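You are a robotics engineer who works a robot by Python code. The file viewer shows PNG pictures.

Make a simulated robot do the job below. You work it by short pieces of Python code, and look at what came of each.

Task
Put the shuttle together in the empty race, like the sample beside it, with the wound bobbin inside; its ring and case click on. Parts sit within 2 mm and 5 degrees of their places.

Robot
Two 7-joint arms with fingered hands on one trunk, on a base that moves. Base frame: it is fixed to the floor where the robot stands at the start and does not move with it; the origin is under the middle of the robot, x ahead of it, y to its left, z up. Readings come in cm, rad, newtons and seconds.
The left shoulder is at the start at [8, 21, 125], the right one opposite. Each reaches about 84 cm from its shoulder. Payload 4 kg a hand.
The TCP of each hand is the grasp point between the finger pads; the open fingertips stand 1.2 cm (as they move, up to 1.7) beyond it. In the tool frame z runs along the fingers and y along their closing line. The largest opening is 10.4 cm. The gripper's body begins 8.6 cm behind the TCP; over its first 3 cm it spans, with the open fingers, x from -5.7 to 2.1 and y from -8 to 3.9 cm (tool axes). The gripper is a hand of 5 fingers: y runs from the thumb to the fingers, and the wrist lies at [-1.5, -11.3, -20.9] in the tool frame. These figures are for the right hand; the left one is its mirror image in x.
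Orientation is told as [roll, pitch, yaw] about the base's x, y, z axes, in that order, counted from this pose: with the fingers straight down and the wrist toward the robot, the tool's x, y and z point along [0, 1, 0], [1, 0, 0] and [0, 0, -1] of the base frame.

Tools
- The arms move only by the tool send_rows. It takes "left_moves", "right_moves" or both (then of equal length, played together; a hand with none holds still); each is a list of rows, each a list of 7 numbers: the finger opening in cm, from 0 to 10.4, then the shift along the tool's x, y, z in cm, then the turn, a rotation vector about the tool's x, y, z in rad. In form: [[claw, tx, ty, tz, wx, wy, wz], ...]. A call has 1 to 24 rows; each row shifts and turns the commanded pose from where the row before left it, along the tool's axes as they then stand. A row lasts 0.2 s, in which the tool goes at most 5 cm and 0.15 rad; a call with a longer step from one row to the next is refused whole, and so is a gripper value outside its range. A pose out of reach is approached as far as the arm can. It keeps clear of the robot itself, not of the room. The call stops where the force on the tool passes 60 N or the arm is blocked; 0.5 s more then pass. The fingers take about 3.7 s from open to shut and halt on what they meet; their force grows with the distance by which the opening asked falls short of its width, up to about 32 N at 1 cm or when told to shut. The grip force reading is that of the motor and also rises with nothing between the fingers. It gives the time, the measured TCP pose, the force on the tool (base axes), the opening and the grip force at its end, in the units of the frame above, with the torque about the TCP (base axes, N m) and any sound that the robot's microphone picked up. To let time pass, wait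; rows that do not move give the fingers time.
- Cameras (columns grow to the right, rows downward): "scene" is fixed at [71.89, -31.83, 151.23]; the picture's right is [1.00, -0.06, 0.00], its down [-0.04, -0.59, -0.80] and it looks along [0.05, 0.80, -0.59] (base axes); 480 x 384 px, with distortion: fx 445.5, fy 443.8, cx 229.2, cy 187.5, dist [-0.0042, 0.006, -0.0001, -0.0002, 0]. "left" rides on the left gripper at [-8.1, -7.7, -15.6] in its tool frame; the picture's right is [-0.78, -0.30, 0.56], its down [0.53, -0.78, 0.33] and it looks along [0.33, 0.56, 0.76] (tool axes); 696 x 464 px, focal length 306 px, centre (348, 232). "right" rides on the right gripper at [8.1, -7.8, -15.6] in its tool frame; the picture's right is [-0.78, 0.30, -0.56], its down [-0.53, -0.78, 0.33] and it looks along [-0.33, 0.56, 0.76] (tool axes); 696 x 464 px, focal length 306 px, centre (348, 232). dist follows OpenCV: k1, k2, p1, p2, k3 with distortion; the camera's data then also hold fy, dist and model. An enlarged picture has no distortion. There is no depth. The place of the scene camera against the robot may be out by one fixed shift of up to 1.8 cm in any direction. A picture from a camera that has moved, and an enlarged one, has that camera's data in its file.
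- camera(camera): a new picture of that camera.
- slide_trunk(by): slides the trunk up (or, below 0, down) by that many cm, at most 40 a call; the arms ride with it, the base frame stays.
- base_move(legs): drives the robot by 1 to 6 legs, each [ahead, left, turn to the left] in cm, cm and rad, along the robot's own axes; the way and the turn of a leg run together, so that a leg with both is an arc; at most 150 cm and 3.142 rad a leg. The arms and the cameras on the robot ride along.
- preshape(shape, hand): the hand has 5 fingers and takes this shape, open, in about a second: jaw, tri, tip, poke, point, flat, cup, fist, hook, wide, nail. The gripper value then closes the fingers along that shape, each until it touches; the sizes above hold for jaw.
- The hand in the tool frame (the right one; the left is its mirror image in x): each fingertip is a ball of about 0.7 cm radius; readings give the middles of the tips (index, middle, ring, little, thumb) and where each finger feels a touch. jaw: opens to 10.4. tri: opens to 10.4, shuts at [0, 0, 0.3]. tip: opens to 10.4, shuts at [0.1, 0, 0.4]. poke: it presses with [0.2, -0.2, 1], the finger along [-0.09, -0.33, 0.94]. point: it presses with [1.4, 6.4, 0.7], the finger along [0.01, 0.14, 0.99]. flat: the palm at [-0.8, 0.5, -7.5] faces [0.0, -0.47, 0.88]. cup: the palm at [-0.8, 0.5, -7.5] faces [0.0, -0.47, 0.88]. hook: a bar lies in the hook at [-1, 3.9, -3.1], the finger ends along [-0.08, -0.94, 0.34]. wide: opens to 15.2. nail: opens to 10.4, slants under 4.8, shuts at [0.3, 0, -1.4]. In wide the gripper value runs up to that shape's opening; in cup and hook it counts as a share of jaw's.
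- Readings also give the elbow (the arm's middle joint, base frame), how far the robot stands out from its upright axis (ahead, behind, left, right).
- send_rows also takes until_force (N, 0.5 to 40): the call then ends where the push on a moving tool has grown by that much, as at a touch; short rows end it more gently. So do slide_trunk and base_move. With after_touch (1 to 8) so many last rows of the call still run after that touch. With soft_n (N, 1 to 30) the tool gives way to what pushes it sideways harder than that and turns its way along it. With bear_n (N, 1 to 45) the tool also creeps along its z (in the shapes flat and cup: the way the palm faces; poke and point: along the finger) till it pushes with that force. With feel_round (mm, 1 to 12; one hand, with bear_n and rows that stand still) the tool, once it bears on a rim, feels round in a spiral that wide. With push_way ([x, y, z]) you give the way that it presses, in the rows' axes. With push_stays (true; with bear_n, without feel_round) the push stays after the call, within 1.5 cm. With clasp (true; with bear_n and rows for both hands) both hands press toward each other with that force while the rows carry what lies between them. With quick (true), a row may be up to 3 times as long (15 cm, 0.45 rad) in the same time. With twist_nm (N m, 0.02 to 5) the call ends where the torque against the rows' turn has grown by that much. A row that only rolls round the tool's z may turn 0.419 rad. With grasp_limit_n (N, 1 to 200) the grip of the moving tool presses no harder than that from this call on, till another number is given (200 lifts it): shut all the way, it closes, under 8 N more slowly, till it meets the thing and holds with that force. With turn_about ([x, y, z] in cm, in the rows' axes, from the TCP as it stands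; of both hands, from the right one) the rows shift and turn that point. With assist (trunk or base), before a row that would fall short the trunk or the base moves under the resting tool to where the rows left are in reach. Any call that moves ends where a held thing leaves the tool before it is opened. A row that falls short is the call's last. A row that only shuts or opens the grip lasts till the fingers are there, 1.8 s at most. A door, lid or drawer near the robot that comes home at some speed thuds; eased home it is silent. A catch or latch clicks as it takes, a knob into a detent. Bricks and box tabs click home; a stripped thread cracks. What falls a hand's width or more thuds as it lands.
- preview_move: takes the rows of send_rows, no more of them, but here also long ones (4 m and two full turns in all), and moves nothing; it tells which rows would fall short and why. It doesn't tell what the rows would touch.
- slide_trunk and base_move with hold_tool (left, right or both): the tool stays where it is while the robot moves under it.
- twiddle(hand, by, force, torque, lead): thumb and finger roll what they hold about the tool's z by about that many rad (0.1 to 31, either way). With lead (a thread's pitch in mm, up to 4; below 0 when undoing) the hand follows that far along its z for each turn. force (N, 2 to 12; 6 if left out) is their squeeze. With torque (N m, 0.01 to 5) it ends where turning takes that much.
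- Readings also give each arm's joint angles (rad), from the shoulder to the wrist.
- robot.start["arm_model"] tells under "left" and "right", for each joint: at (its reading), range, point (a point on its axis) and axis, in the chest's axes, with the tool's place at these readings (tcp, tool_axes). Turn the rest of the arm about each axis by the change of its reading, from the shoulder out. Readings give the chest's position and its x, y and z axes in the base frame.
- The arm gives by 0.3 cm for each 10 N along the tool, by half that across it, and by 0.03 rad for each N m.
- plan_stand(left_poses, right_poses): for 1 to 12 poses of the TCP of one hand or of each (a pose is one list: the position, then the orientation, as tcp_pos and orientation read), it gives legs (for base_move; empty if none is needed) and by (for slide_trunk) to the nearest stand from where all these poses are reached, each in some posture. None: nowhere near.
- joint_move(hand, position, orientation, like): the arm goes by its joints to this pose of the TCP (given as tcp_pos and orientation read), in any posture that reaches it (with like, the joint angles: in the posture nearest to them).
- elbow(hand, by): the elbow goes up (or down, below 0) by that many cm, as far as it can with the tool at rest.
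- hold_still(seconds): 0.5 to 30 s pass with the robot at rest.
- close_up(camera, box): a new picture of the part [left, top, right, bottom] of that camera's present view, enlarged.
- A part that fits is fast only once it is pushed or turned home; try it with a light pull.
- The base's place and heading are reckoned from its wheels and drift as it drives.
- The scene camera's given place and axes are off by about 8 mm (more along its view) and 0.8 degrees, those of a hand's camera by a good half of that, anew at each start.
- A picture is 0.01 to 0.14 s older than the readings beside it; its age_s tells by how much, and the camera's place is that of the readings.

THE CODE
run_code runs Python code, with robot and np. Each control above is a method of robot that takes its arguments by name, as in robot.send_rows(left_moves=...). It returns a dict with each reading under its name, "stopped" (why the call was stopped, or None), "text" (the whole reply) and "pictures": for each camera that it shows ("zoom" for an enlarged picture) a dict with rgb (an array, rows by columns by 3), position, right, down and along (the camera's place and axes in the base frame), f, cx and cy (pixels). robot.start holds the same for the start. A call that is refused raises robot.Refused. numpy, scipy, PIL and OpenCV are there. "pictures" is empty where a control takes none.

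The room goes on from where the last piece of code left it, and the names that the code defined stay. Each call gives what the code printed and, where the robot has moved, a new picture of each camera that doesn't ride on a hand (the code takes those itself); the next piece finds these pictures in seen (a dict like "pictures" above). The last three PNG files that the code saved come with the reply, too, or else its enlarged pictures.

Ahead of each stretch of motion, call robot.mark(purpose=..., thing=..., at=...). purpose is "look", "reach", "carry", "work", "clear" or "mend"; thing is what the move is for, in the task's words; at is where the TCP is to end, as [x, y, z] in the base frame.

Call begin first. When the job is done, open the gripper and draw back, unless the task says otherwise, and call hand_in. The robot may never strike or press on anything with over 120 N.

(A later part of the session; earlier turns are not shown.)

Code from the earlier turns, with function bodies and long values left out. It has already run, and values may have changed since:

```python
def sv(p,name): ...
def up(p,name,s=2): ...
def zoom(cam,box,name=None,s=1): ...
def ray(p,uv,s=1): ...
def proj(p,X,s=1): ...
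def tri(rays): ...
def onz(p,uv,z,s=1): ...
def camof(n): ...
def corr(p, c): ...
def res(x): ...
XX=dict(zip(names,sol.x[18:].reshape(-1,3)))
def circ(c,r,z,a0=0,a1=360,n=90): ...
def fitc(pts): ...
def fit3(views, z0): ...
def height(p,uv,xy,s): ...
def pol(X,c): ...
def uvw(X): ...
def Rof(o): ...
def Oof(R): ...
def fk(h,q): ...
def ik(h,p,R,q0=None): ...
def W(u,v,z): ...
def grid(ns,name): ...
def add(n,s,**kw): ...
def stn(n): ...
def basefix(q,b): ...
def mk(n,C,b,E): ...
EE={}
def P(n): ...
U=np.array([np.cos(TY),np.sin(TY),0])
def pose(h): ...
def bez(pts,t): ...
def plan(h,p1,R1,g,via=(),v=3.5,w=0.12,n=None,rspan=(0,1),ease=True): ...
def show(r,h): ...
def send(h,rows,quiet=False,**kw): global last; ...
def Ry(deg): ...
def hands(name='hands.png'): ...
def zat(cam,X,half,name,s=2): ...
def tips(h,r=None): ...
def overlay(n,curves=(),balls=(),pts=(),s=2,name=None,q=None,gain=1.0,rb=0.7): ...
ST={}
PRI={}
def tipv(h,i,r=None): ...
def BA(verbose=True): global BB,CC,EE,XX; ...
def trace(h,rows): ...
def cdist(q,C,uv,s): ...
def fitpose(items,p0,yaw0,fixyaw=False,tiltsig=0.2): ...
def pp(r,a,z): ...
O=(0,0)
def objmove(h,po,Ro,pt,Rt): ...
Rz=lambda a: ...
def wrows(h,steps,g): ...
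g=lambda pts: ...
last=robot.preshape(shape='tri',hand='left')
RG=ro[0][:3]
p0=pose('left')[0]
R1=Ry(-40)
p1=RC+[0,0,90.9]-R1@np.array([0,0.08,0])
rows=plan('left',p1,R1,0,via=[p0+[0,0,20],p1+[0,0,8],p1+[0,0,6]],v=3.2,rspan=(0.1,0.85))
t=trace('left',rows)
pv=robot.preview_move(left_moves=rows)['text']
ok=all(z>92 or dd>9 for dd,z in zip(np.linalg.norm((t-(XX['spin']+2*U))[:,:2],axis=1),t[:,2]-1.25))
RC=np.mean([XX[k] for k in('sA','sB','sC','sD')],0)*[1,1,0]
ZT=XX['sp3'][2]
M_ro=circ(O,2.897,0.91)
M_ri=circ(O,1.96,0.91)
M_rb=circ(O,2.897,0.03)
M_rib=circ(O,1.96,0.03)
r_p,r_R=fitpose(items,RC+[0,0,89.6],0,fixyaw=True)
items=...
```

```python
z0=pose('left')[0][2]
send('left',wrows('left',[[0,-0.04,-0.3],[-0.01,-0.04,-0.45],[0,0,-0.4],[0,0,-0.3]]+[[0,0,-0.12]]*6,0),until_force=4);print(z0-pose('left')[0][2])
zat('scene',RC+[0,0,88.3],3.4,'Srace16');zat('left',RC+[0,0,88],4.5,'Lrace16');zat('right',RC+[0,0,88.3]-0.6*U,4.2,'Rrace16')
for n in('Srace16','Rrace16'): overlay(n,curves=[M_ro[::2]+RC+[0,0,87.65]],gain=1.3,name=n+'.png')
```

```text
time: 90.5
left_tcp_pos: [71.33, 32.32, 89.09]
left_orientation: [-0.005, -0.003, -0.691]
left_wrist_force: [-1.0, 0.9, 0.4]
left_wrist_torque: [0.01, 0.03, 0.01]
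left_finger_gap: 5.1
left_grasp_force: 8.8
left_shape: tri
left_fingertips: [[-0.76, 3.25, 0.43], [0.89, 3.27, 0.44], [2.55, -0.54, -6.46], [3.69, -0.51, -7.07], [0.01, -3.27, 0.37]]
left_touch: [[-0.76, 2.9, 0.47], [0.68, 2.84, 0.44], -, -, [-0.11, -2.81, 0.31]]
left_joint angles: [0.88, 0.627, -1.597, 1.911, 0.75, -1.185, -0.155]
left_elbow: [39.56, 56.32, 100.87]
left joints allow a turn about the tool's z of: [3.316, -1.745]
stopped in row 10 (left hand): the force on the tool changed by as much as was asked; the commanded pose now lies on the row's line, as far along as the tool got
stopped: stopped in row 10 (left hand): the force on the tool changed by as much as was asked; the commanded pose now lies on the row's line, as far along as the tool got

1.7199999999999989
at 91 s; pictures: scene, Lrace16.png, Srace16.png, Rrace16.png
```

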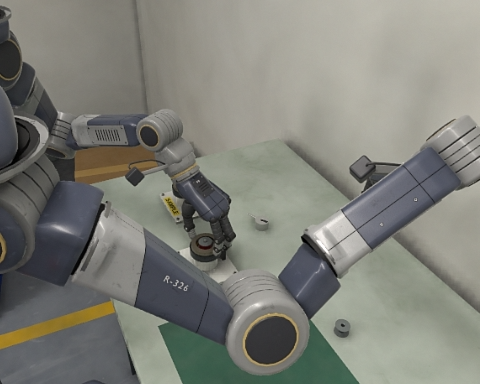

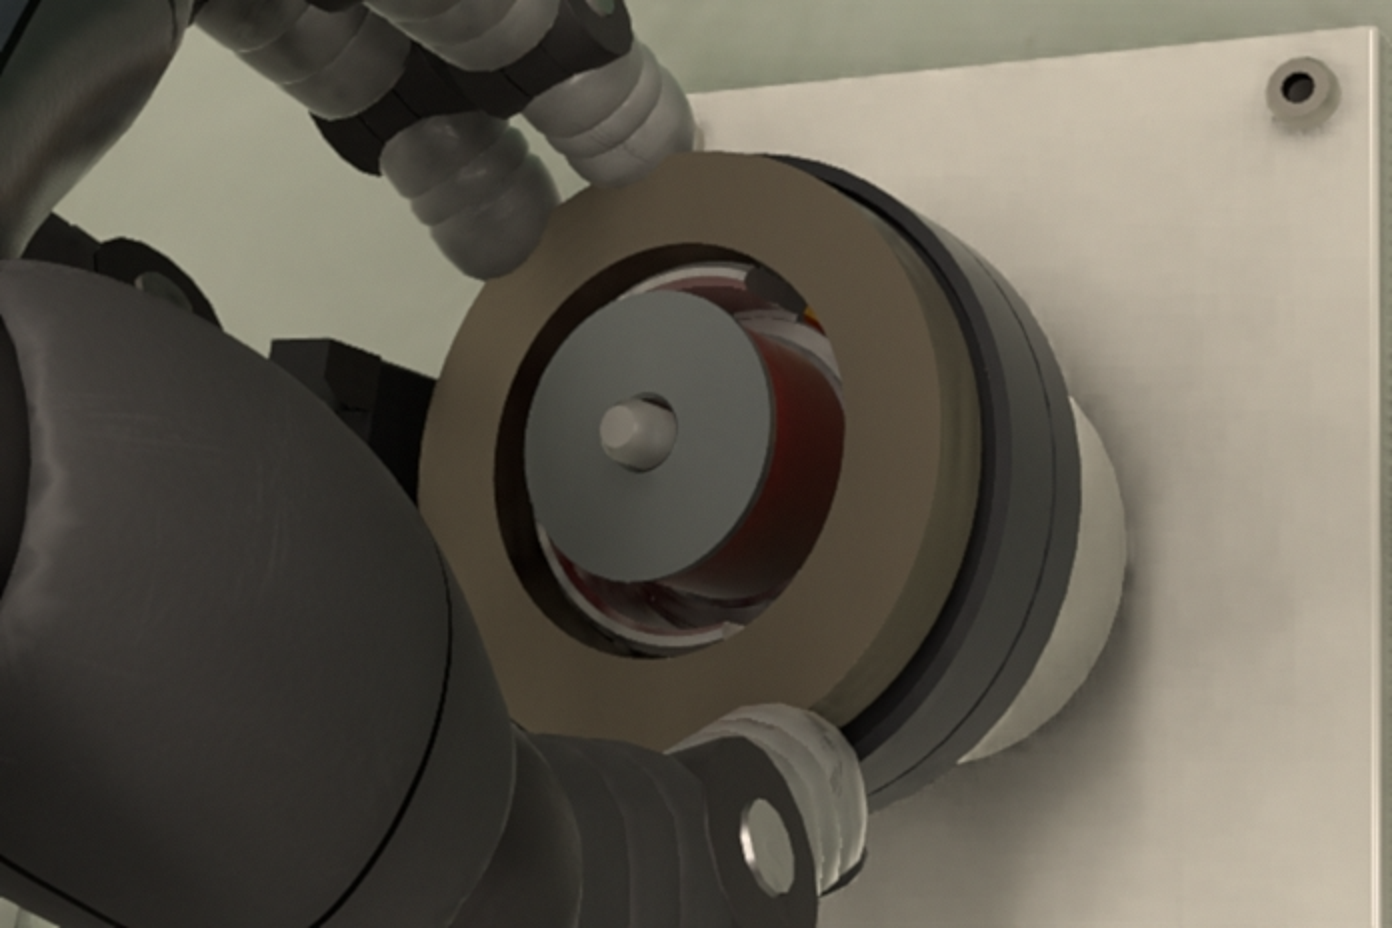

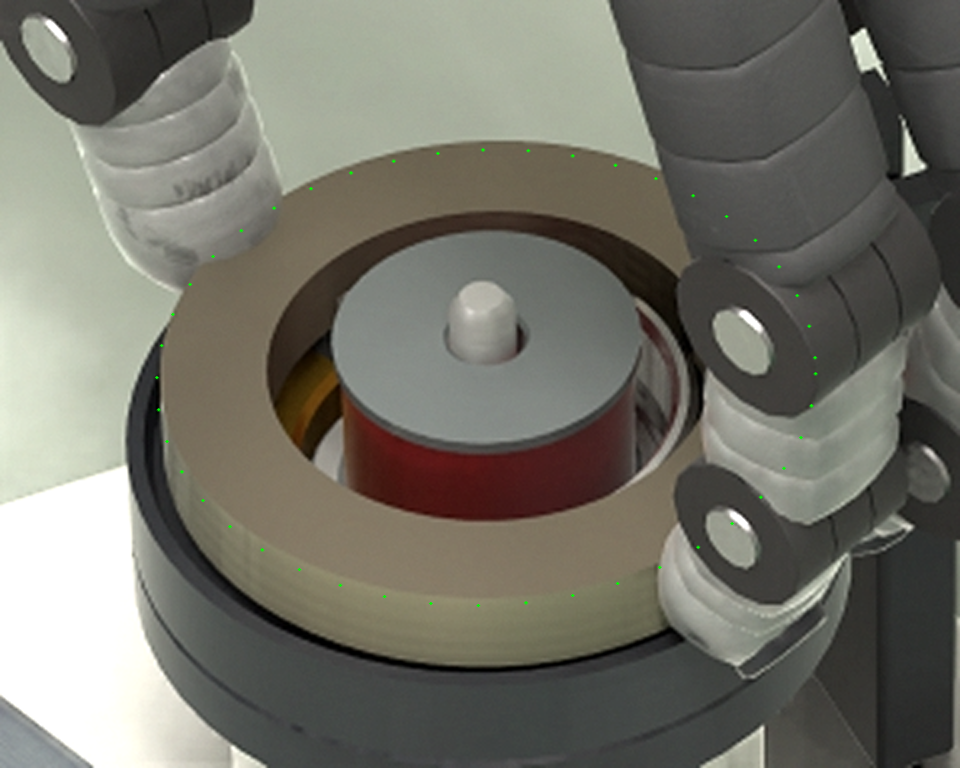

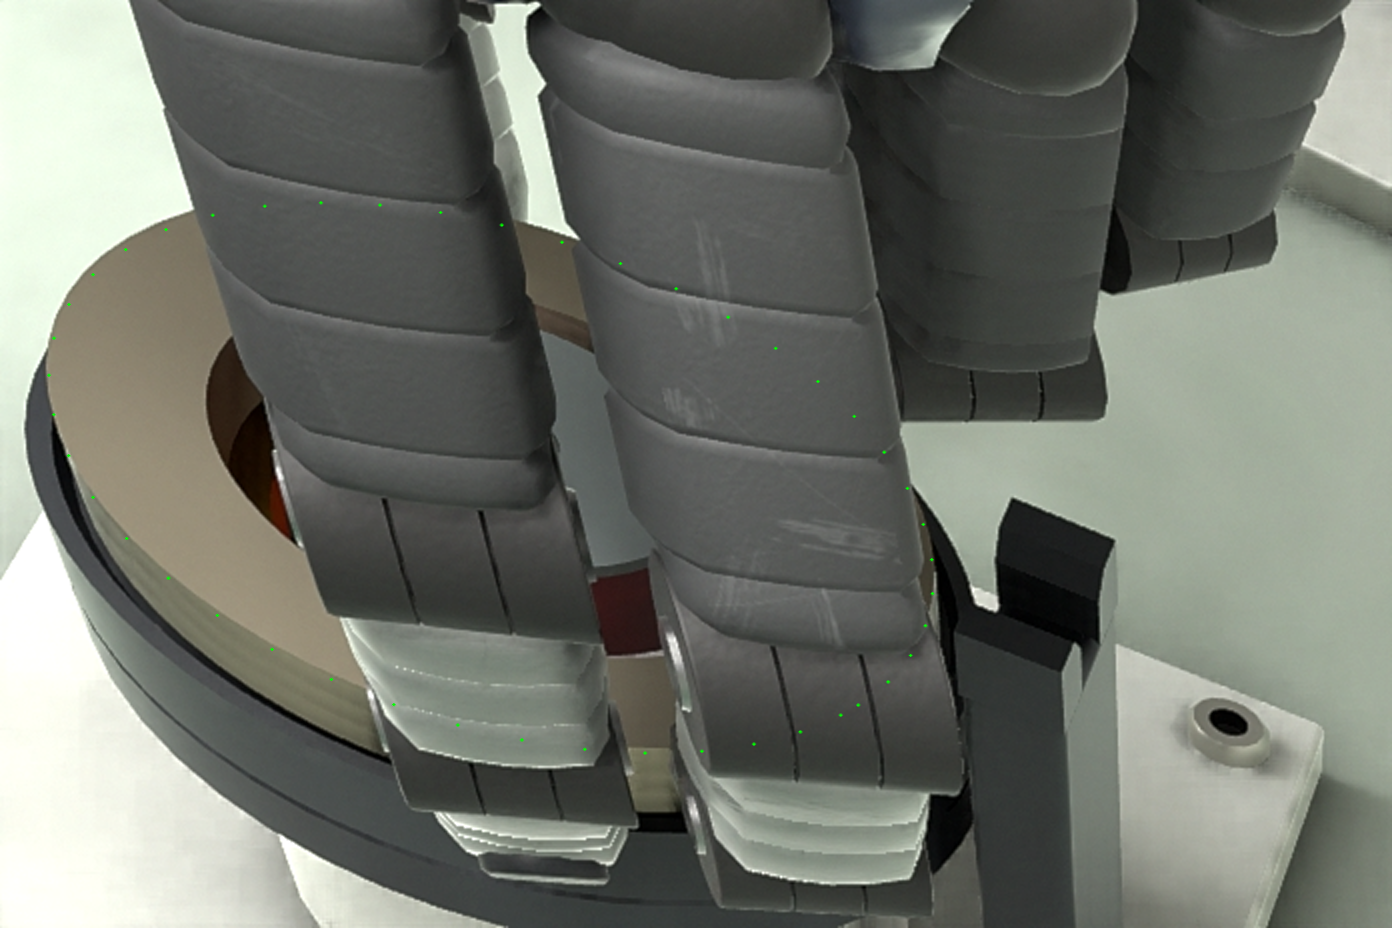

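```python
robot.mark(purpose='work',thing='ring',at=(pose('left')[0]-[0,0,0.3]).tolist())
z0=pose('left')[0][2]
send('left',wrows('left',[[0,0,-0.1]]*9,0),until_force=20,grasp_limit_n=18);print(z0-pose('left')[0][2])
zat('scene',RC+[0,0,88.3],3.4,'Srace17');zat('left',RC+[0,0,88],4.5,'Lrace17')
for n in('Srace17',): overlay(n,curves=[M_ro[::2]+RC+[0,0,87.65]],gain=1.3,name=n+'.png')
```

```text
time: 92.6
left_tcp_pos: [71.31, 32.09, 88.84]
left_orientation: [0.001, -0.013, -0.688]
left_wrist_force: [-0.3, 3.3, 16.6]
left_wrist_torque: [0.05, 0.02, 0.01]
left_finger_gap: 4.91
left_grasp_force: 18.2
left_shape: tri
left_fingertips: [[-0.91, 3.2, 0.43], [0.92, 3.17, 0.28], [2.54, -0.38, -6.52], [3.69, -0.55, -6.98], [0.08, -3.42, 0.22]]
left_touch: [[-0.8, 2.8, 0.4], [0.65, 3.0, 0.9], -, -, [0.0, -2.91, 0.38]]
left_joint angles: [0.892, 0.618, -1.607, 1.904, 0.744, -1.169, -0.168]
left_elbow: [39.12, 56.07, 100.7]
left joints allow a turn about the tool's z of: [3.316, -1.745]
heard: snap
stopped: None

0.25
at 93 s; pictures: scene, Lrace17.png, Srace17.png
```

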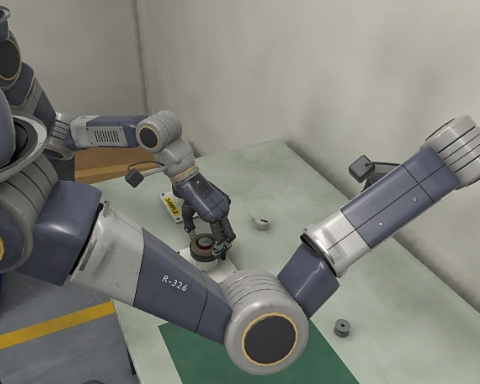

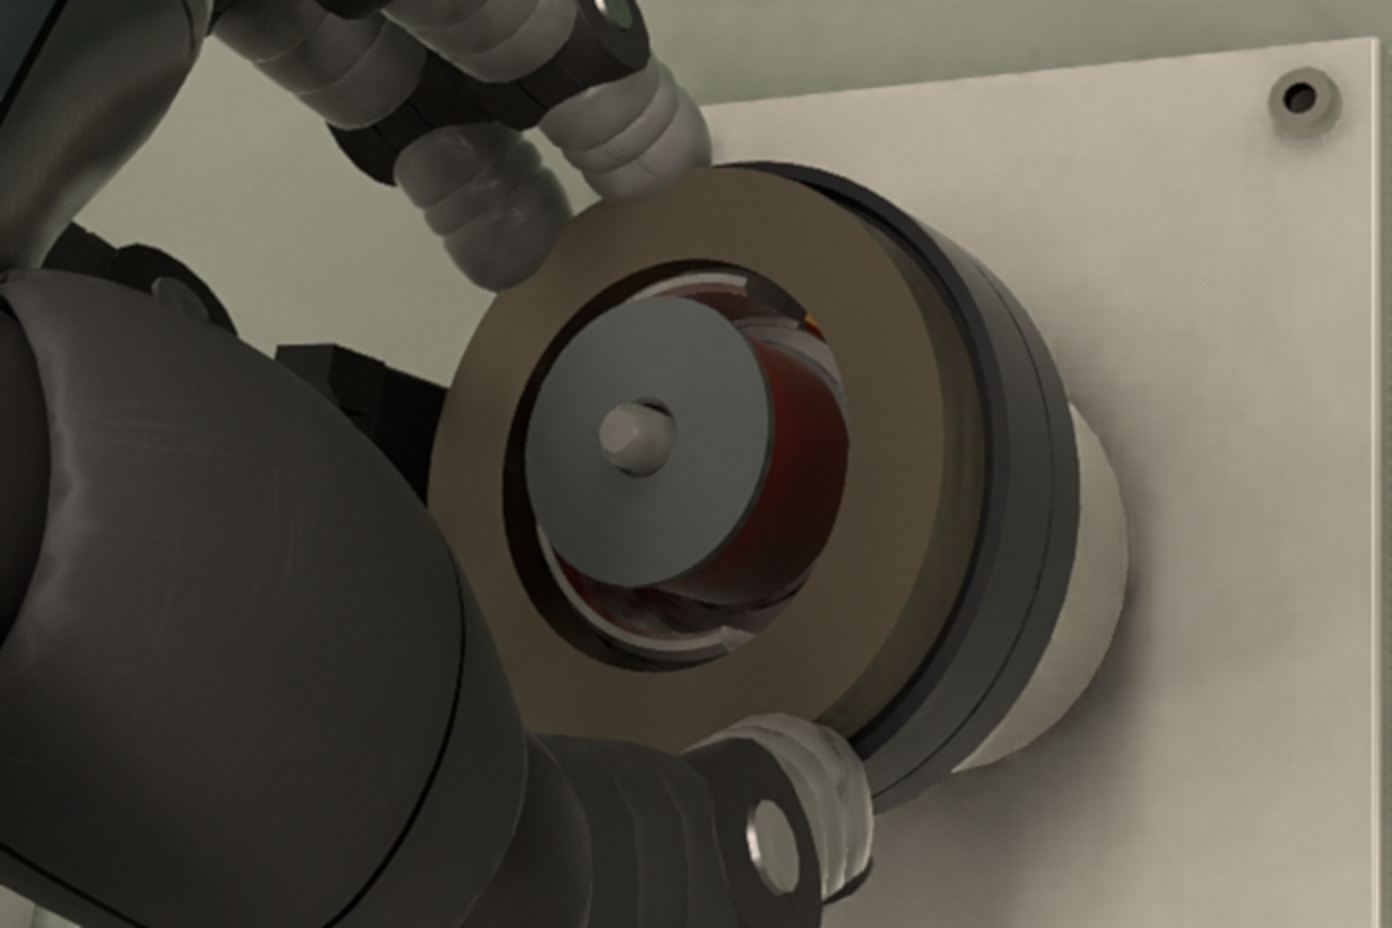

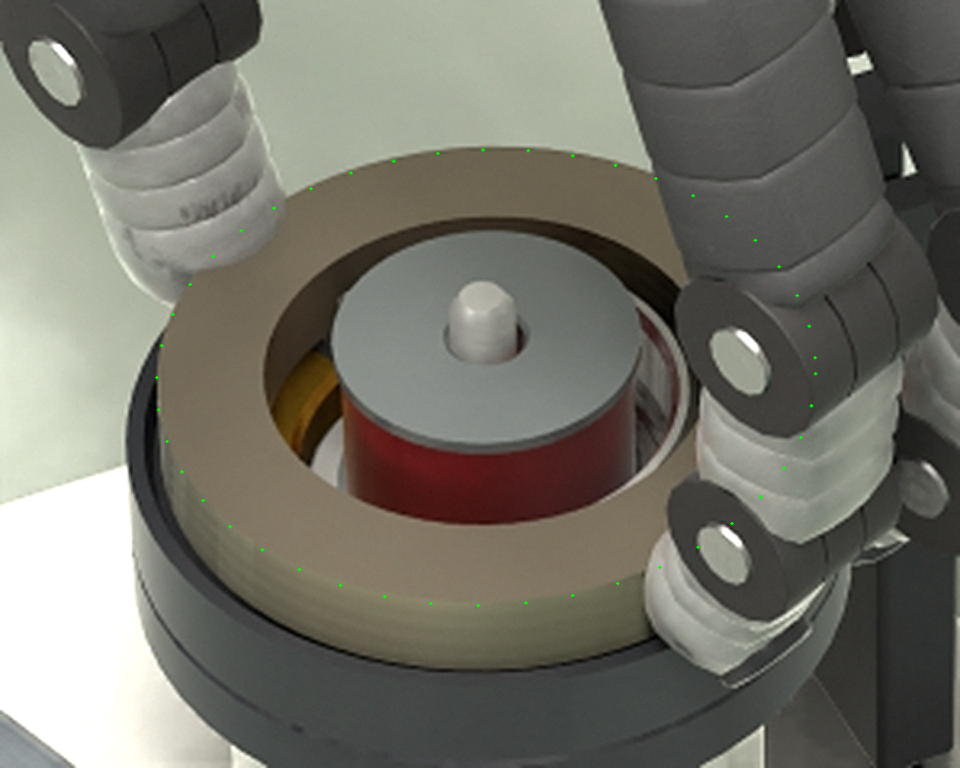

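```python
send('left',wrows('left',[[0,0,0.3],[0,0,0.3],[0,0,0.15],[0,0,0.1],[0,0,0],[0,0,0],[0,0,0]],0))
zat('scene',RC+[0,0,88.3],3.4,'Srace18')
for n in('Srace18',): overlay(n,curves=[M_ro[::2]+RC+[0,0,87.65]],gain=1.3,name=n+'.png')
```

```text
time: 94.0
left_tcp_pos: [71.44, 32.23, 88.92]
left_orientation: [-0.003, -0.004, -0.692]
left_wrist_force: [0.2, 2.3, -1.2]
left_mean force: [-0.18, 2.62, -0.97]
left_wrist_torque: [0.01, 0.0, -0.06]
left_finger_gap: 4.83
left_grasp_force: 17.7
left_shape: tri
left_fingertips: [[-0.91, 3.2, 0.43], [0.88, 3.4, 0.31], [2.54, -0.38, -6.52], [3.69, -0.55, -6.98], [0.0, -3.26, 0.29]]
left_touch: [[-0.78, 2.84, 0.38], [0.69, 3.0, 0.84], -, -, [-0.07, -2.74, 0.31]]
left_joint angles: [0.881, 0.623, -1.599, 1.908, 0.749, -1.185, -0.161]
left_elbow: [39.35, 56.29, 100.62]
left joints allow a turn about the tool's z of: [3.316, -1.745]
stopped: None
at 94 s; pictures: scene, Srace18.png
```

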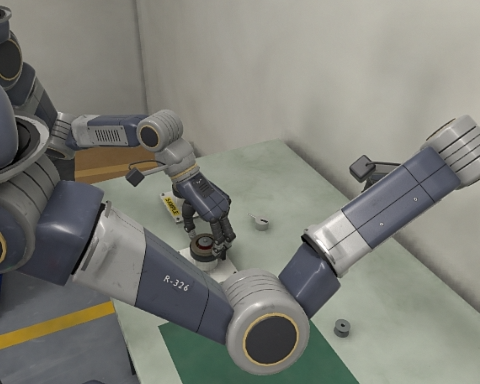

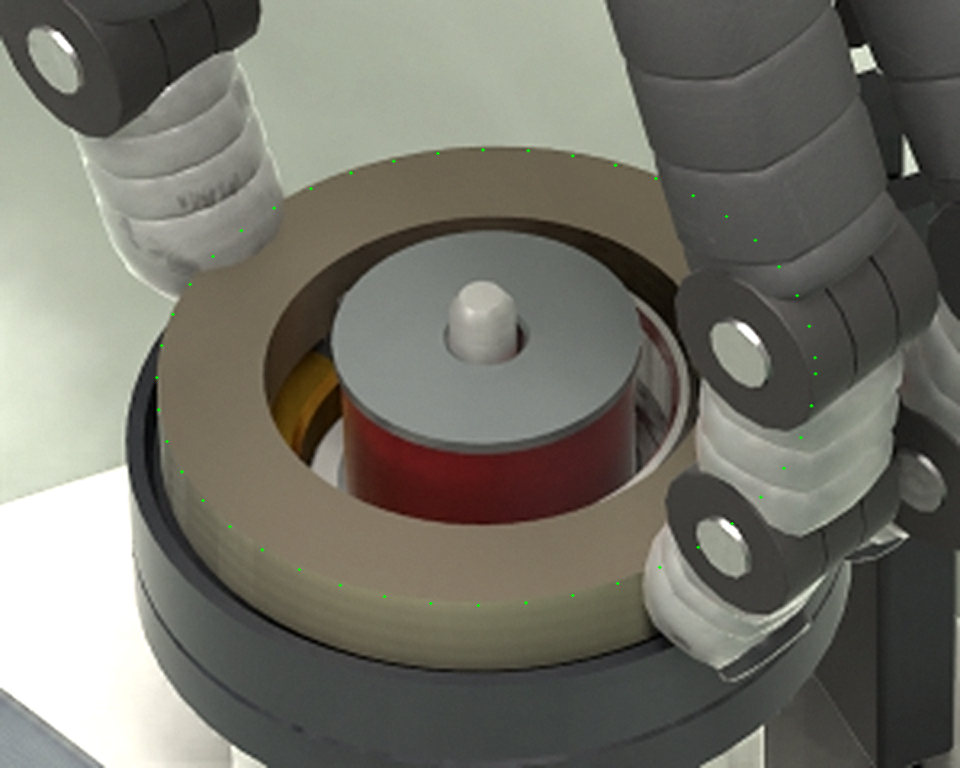

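```python
r=send('left',wrows('left',[[0,0,0.12],[0,0,0],[0,0,0],[0,0,0]],0),quiet=True);print(r['left_mean force'],r['left_tcp_pos'],[l for l in r['text'].split('\n') if 'heard' in l])
CS=XX['ch'].copy();ca=pol((XX['cf1']+XX['cf2'])/2,CS);print(CS,ca)
if r['left_mean force'][2]<-2:
    p0=pose('left')[0]
    robot.mark(purpose='clear',thing='ring',at=(p0+[0,0,3]).tolist())
    send('left',wrows('left',[[0,0,0],[0,0,0.4],[0,0,1.1],[0,0,1.6]],6.5),quiet=True)
    p0=pose('left')[0];R1=Ry(ca[1]-80);p1=CS+[0,0,2.4]+R1@np.array([0,0.1,0])
    rows=plan('left',p1,R1,lambda s:6.5 if s<0.15 else 3.9,via=[p0+[0,0,4],p1+[0,0,10]],v=2.5,w=0.14,rspan=(0.03,0.97))
    t=trace('left',rows);print(np.c_[np.linalg.norm((t-W(3.9,0,0))[:,:2],axis=1),t[:,2]-1.3].T.round(1))
    print(robot.preview_move(left_moves=rows)['text'],np.linalg.norm(np.array(rows)[:,4:],axis=1).max())
```

```text
[0.57, 2.82, -3.48] [71.44, 32.23, 88.94] []
[84.564 43.771 84.07 ] (np.float64(4.094), np.float64(138.6))
[[ 3.7  3.3  2.5  1.6  1.2  2.2  3.6  5.3  6.9  8.5 10.1 11.4 12.5 13.3 13.8 14.  14.1 14.1]
 [91.4 92.  92.6 93.  93.3 93.5 93.5 93.3 93.  92.4 91.7 90.8 89.8 88.6 87.5 86.5 85.7 85.2]]
every row is in reach
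left fingertips at the last pose, as now bent (base frame): [[87.4, 46.8, 86.0], [85.9, 47.7, 86.0], [82.1, 44.6, 91.9], [81.0, 45.2, 92.6], [82.5, 40.4, 86.1]] 0.13621987952188883
at 97 s; pictures: scene
```

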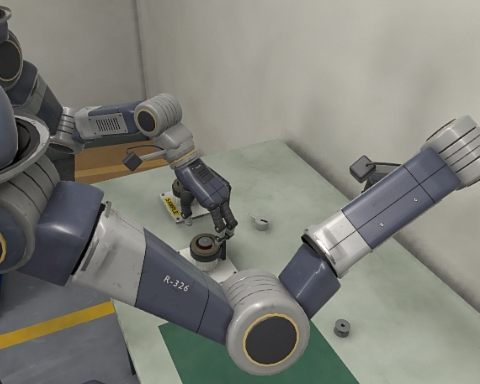

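```python
robot.mark(purpose='reach',thing='case',at=(CS+[0,0,0.2]).tolist())
send('left',rows);print(p1)
zat('scene',CS+[0,0,0.8],3.8,'Scase19');zat('left',CS+[0,0,1],4.6,'Lcase19');ST['Lcase19']=last
zat('right',RC+[0,0,88.3]-0.6*U,4.2,'Rrace19')
for n in('Scase19','Lcase19'): overlay(n,balls=[tipv('left',i) for i in(0,1,4)],pts=[XX[k] for k in('ch','cf1','cf2')],gain=1.2,name=n+'.png')
```

```text
time: 100.7
left_tcp_pos: [84.5, 43.97, 86.52]
left_orientation: [0.002, 0.002, 1.016]
left_wrist_force: [0.7, -0.3, -0.2]
left_wrist_torque: [-0.01, -0.02, 0.0]
left_finger_gap: 3.81
left_grasp_force: 0.0
left_shape: tri
left_fingertips: [[-0.87, 2.65, 0.41], [0.88, 2.52, 0.4], [2.46, -0.84, -5.52], [3.58, -0.82, -6.25], [-0.02, -2.68, 0.29]]
left_joint angles: [0.155, 0.737, -1.072, 1.321, -0.009, -1.639, 1.452]
left_elbow: [51.67, 50.46, 102.1]
left joints allow a turn about the tool's z of: [2.967, -1.396]
stopped: None

[84.616 43.856 86.47 ]
at 101 s; pictures: scene, Rrace19.png, Scase19.png, Lcase19.png
```

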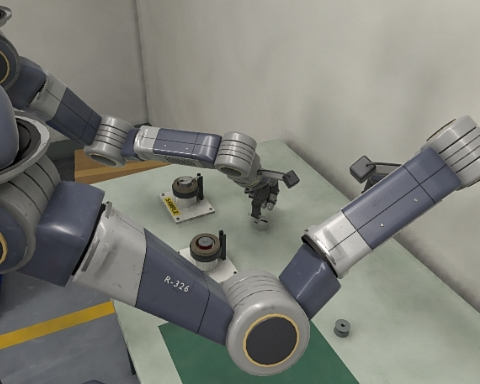

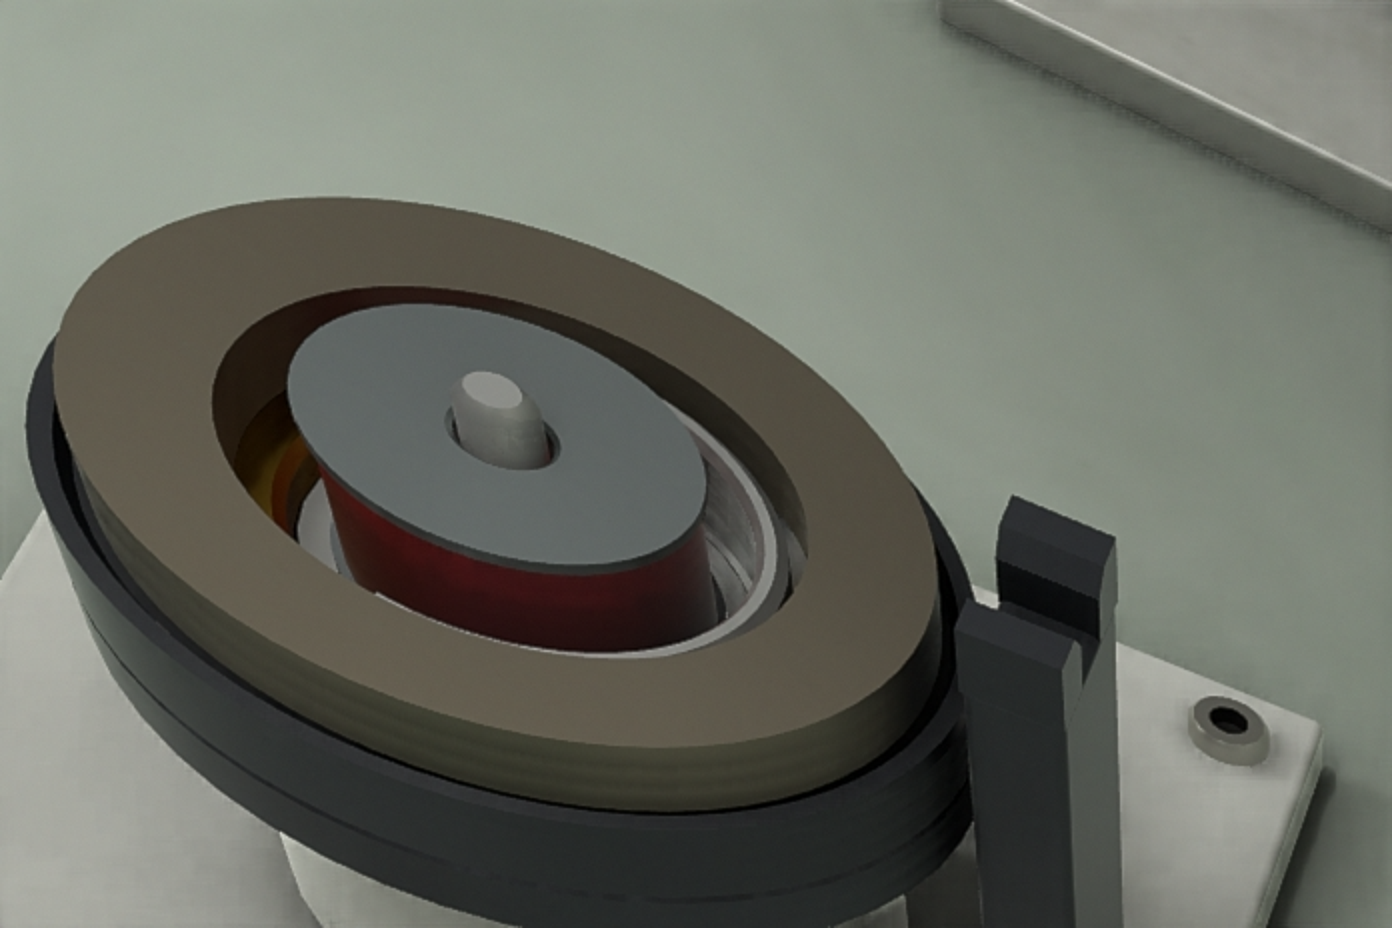

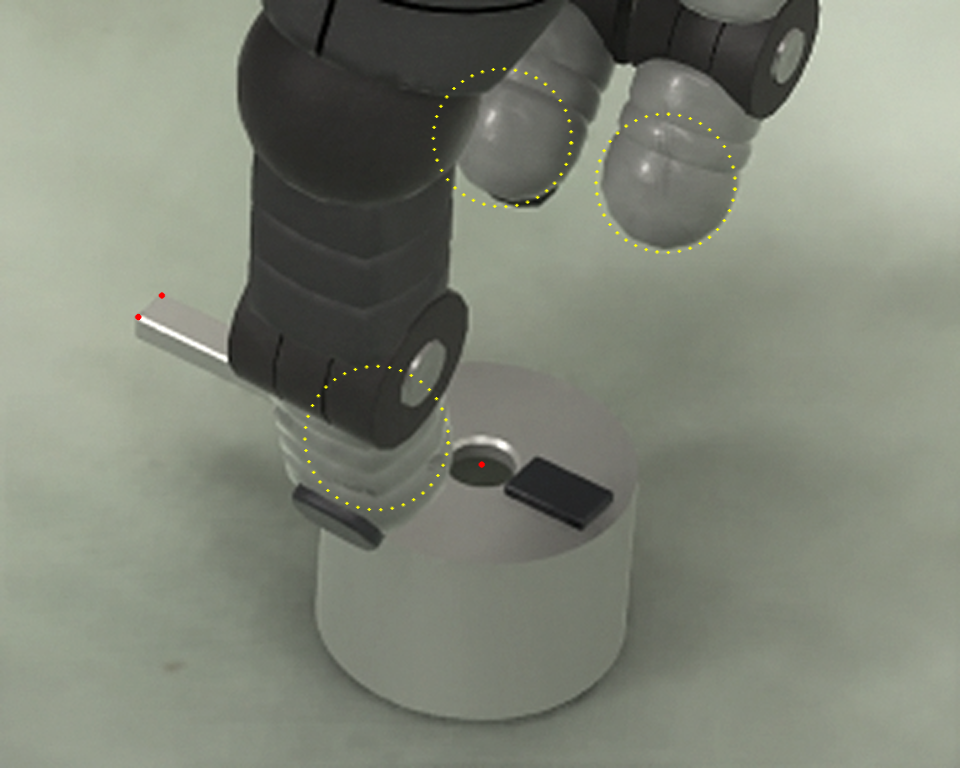

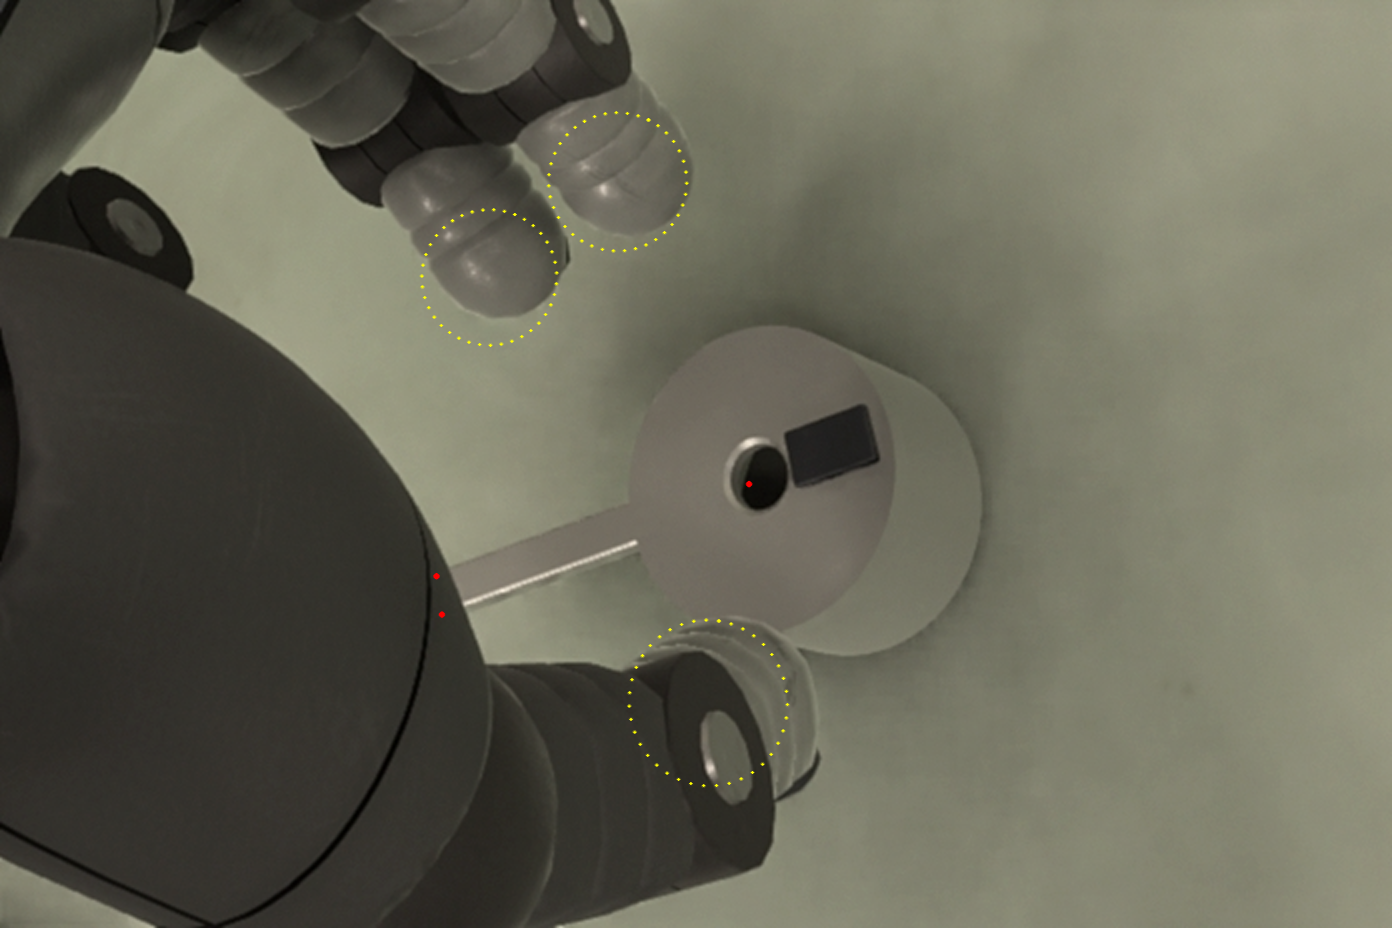

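```python
add('Scase19',2,li19=(668,183),lm19=(520,140),lt19=(375,455))
add('Lcase19',2,li19=(626,169),lm19=(501,252),lt19=(735,699),ch=(757,475))
PRI.update(li19=tipv('left',0),lm19=tipv('left',1),lt19=tipv('left',4))
BA(False);R=pose('left')[1];CS=XX['ch'].copy()
for k in('li19','lm19','lt19'): print(k,R.T@(XX[k]-CS),R.T@(PRI[k]-CS))
RC=np.mean([XX[k] for k in('sA','sB','sC','sD')],0)*[1,1,0];ZT=XX['sp3'][2]
print(CS,RC,ZT,XX['pin'],EE[stn('Lcase19')])
print('ring top',fit3([(P('Rrace19'),2,[(54,370),(330,197),(938,570),(660,748),(800,359),(300,658)]),(P('Srace18'),2,[(160,380),(500,147),(480,603)])],88.5),fit3([(P('Lsample1'),2,[(517,340),(755,163),(1050,380),(810,549)]),(P('sample2'),2,[(155,290),(400,155),(622,285),(390,426)])],88.5))
print('sample case top',fit3([(P('Lsample1'),2,[(635,325),(775,229),(928,345),(795,442)]),(P('sample2'),2,[(258,232),(390,305),(514,232),(385,160)]),(P('Lsample2'),2,[(321,430),(638,340),(430,564)])],89.5))
```

```text
cost 60.68618850654486 {'left': array([-0.052, -0.205, -0.529, -0.006,  0.   , -0.004]), 'right': array([ 0.315, -0.151, -0.227, -0.   ,  0.004, -0.003]), 'scene': array([-1.026,  1.518, -1.171,  0.002,  0.015, -0.001])} [-0.112 -0.218 -0.013]
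li19 [-0.724  2.705 -2.008] [-0.716  2.677 -1.998]
lm19 [ 0.924  2.664 -2.011] [ 1.034  2.547 -2.008]
lt19 [ 0.085 -2.559 -2.007] [ 0.134 -2.473 -2.118]
[84.557 43.78  84.082] [71.267 32.169  0.   ] 81.97014654851604 [71.206 32.108 89.553] [-0.055  0.063  0.009 -0.001 -0.001  0.   ]
ring top (array([71.282, 32.176, 88.613,  2.898]), np.float64(0.012)) (array([67.088, 53.143, 88.617,  2.911]), np.float64(0.016))
sample case top (array([67.093, 53.148, 89.467,  1.578]), np.float64(0.012))
at 101 s; pictures: none, as the robot has not moved
```

```python
send('left',[[3.9,-0.03,-0.02,0.5,0,0,0],[3.9,-0.04,-0.03,0.8,0,0,0],[3.5,-0.02,-0.02,0.55,0,0,0],[3.5,0,0,0.27,0,0,0],[3.5,0,0,0,0,0,0],[0,0,0,0,0,0,0],[0,0,0,0,0,0,0]],grasp_limit_n=8)
zat('scene',CS+[0,0,-0.3],3.2,'Scase20');zat('left',CS+[0,0,-0.5],3.8,'Lcase20');ST['Lcase20']=last
```

```text
time: 103.3
left_tcp_pos: [84.56, 43.72, 84.38]
left_orientation: [0.002, 0.001, 1.014]
left_wrist_force: [0.3, -0.2, 0.3]
left_mean force: [0.04, 0.11, 0.04]
left_wrist_torque: [0.01, -0.01, 0.03]
left_finger_gap: 2.55
left_grasp_force: 6.2
left_shape: tri
left_fingertips: [[-0.88, 1.93, 0.38], [0.84, 1.96, 0.46], [2.43, -0.69, -6.11], [3.57, -0.8, -6.59], [-0.09, -2.1, 0.26]]
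left_touch: [[-0.67, 1.42, 0.39], [0.61, 1.47, 0.26], -, -, [-0.03, -1.49, 0.26]]
left_joint angles: [0.141, 0.71, -1.079, 1.271, -0.03, -1.585, 1.473]
left_elbow: [51.15, 49.9, 101.66]
left joints allow a turn about the tool's z of: [2.967, -1.396]
stopped: None
at 103 s; pictures: scene, Scase20.png, Lcase20.png
```

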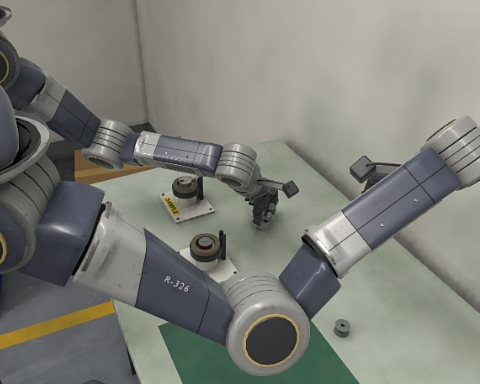

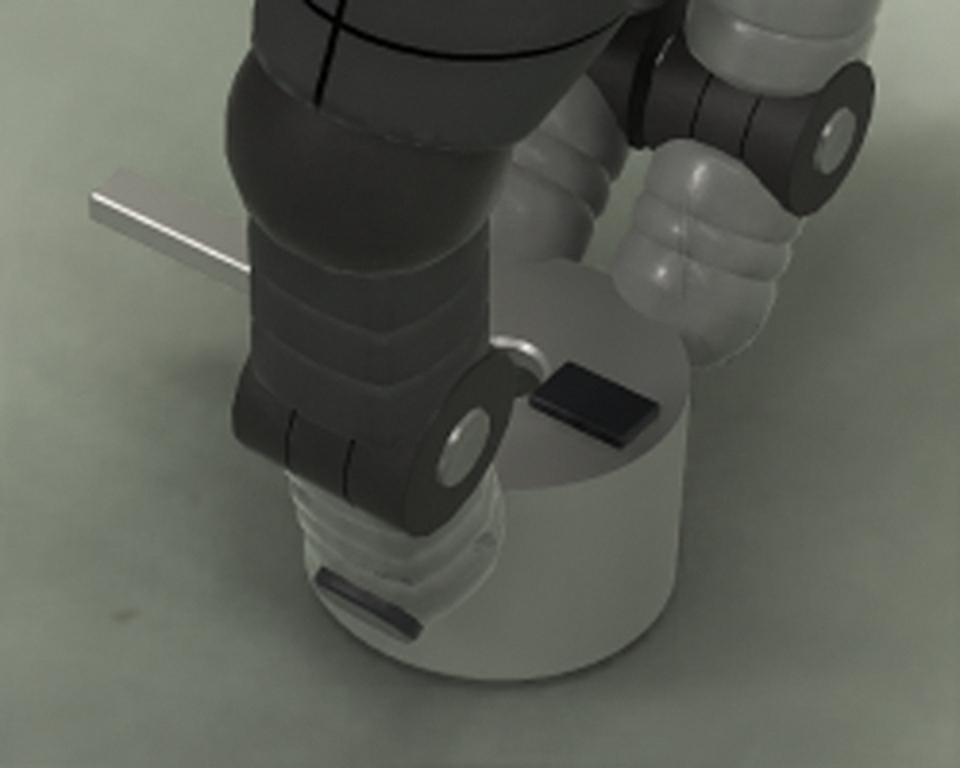

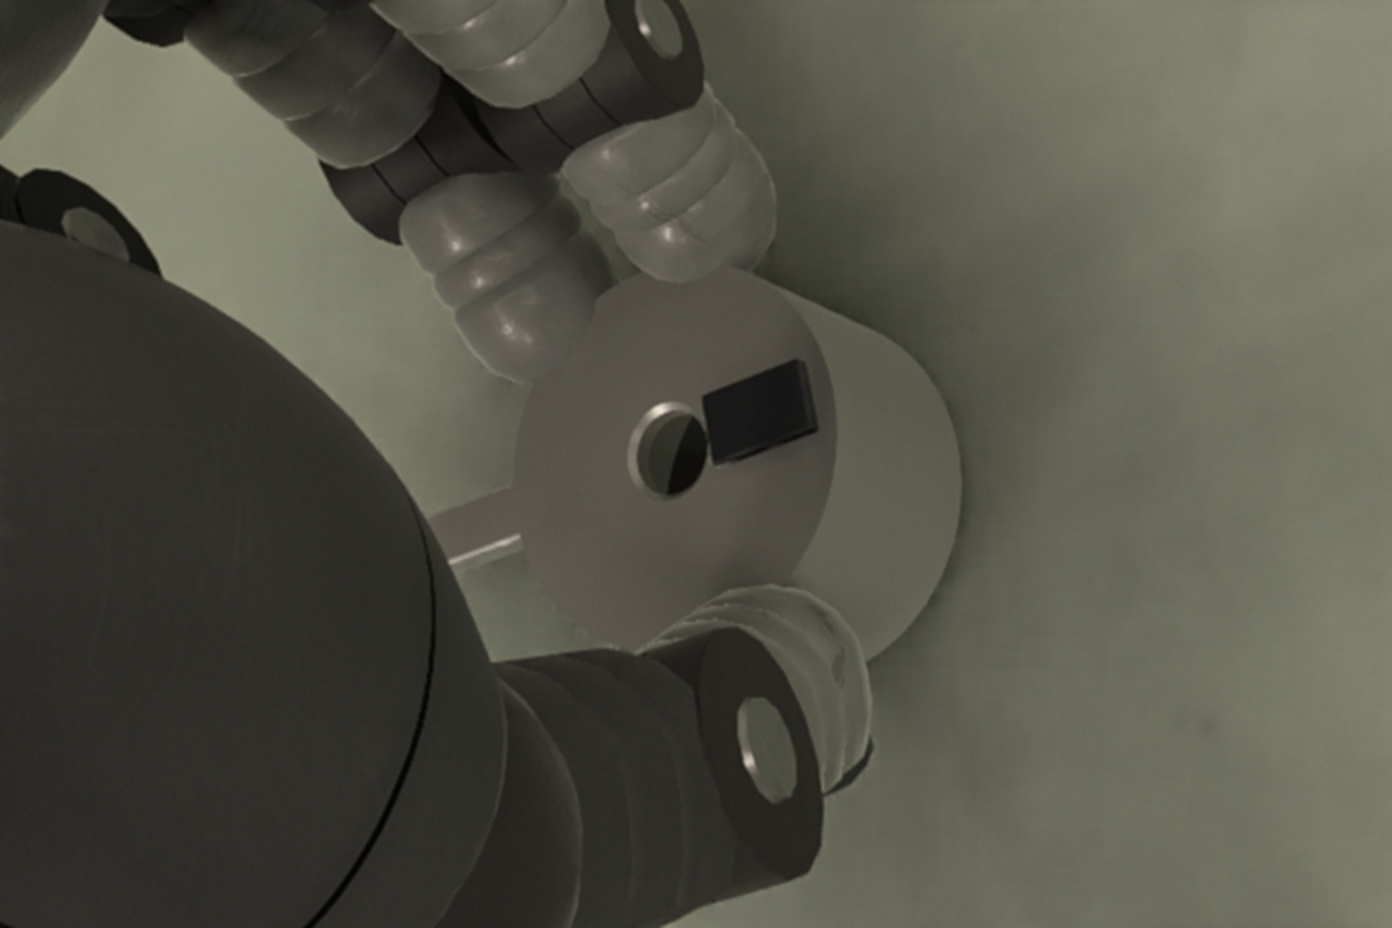

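```python
PIN=XX['pin'].copy()
p0=pose('left')[0];R1=Ry(58.2-116.7);p1=np.array([PIN[0],PIN[1],92.3])
rows=plan('left',p1,R1,0,via=[p0+[0,0,15],p1+[0,0,5],p1+[0,0,3]],v=2.4,w=0.135,rspan=(0.04,0.96))
t=trace('left',rows);print(np.c_[np.linalg.norm((t-W(3.9,0,0))[:,:2],axis=1),t[:,2]-2.42].T.round(1),np.linalg.norm(np.array(rows)[:,4:],axis=1).max())
pv=robot.preview_move(left_moves=rows)['text'];print(pv)
if pv.startswith('every row'):
    robot.mark(purpose='carry',thing='case',at=[PIN[0],PIN[1],89.8])
    send('left',rows);print(p1)
    zat('scene',RC+[0,0,90]+1.0*U,3.8,'Srace21');zat('left',RC+[0,0,87],7,'Lrace21');ST['Lrace21']=last
    zat('right',RC+[0,0,89.8]+0.5*U,4.6,'Rrace21');
```

```text
[[14.  13.9 13.9 13.7 13.4 13.  12.4 11.6 10.6  9.4  8.1  6.7  5.2  3.7  2.4  1.4  1.5  2.3  3.1  3.7  3.9  4.   4. ]
 [82.4 83.1 83.9 84.9 85.9 87.1 88.3 89.5 90.6 91.5 92.3 93.  93.4 93.7 93.8 93.7 93.5 93.1 92.5 91.8 91.  90.3 89.9]] 0.12976970931978107
every row is in reach
left fingertips at the last pose, as now bent (base frame): [[71.5, 30.0, 91.7], [73.0, 30.9, 91.7], [72.9, 34.0, 98.2], [73.9, 34.7, 98.8], [70.1, 33.9, 91.8]]
time: 108.4
left_tcp_pos: [71.29, 32.24, 92.16]
left_orientation: [0.005, 0.001, -1.013]
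left_wrist_force: [-0.4, -0.3, -0.4]
left_wrist_torque: [0.01, 0.01, 0.0]
left_finger_gap: 2.54
left_grasp_force: 6.1
left_shape: tri
left_fingertips: [[-0.88, 1.93, 0.38], [0.92, 1.95, 0.45], [2.51, -0.37, -6.47], [3.69, -0.62, -7.12], [0.02, -2.03, 0.26]]
left_touch: [[-0.67, 1.35, 0.39], [0.69, 1.36, 0.31], -, -, [-0.1, -1.52, 0.3]]
left_joint angles: [0.75, 0.752, -1.424, 1.855, 1.072, -1.295, -0.471]
left_elbow: [42.77, 58.33, 102.93]
left joints allow a turn about the tool's z of: [2.967, -1.745]
stopped: None

[71.206 32.108 92.3  ]
at 108 s; pictures: scene, Srace21.png, Lrace21.png, Rrace21.png
```

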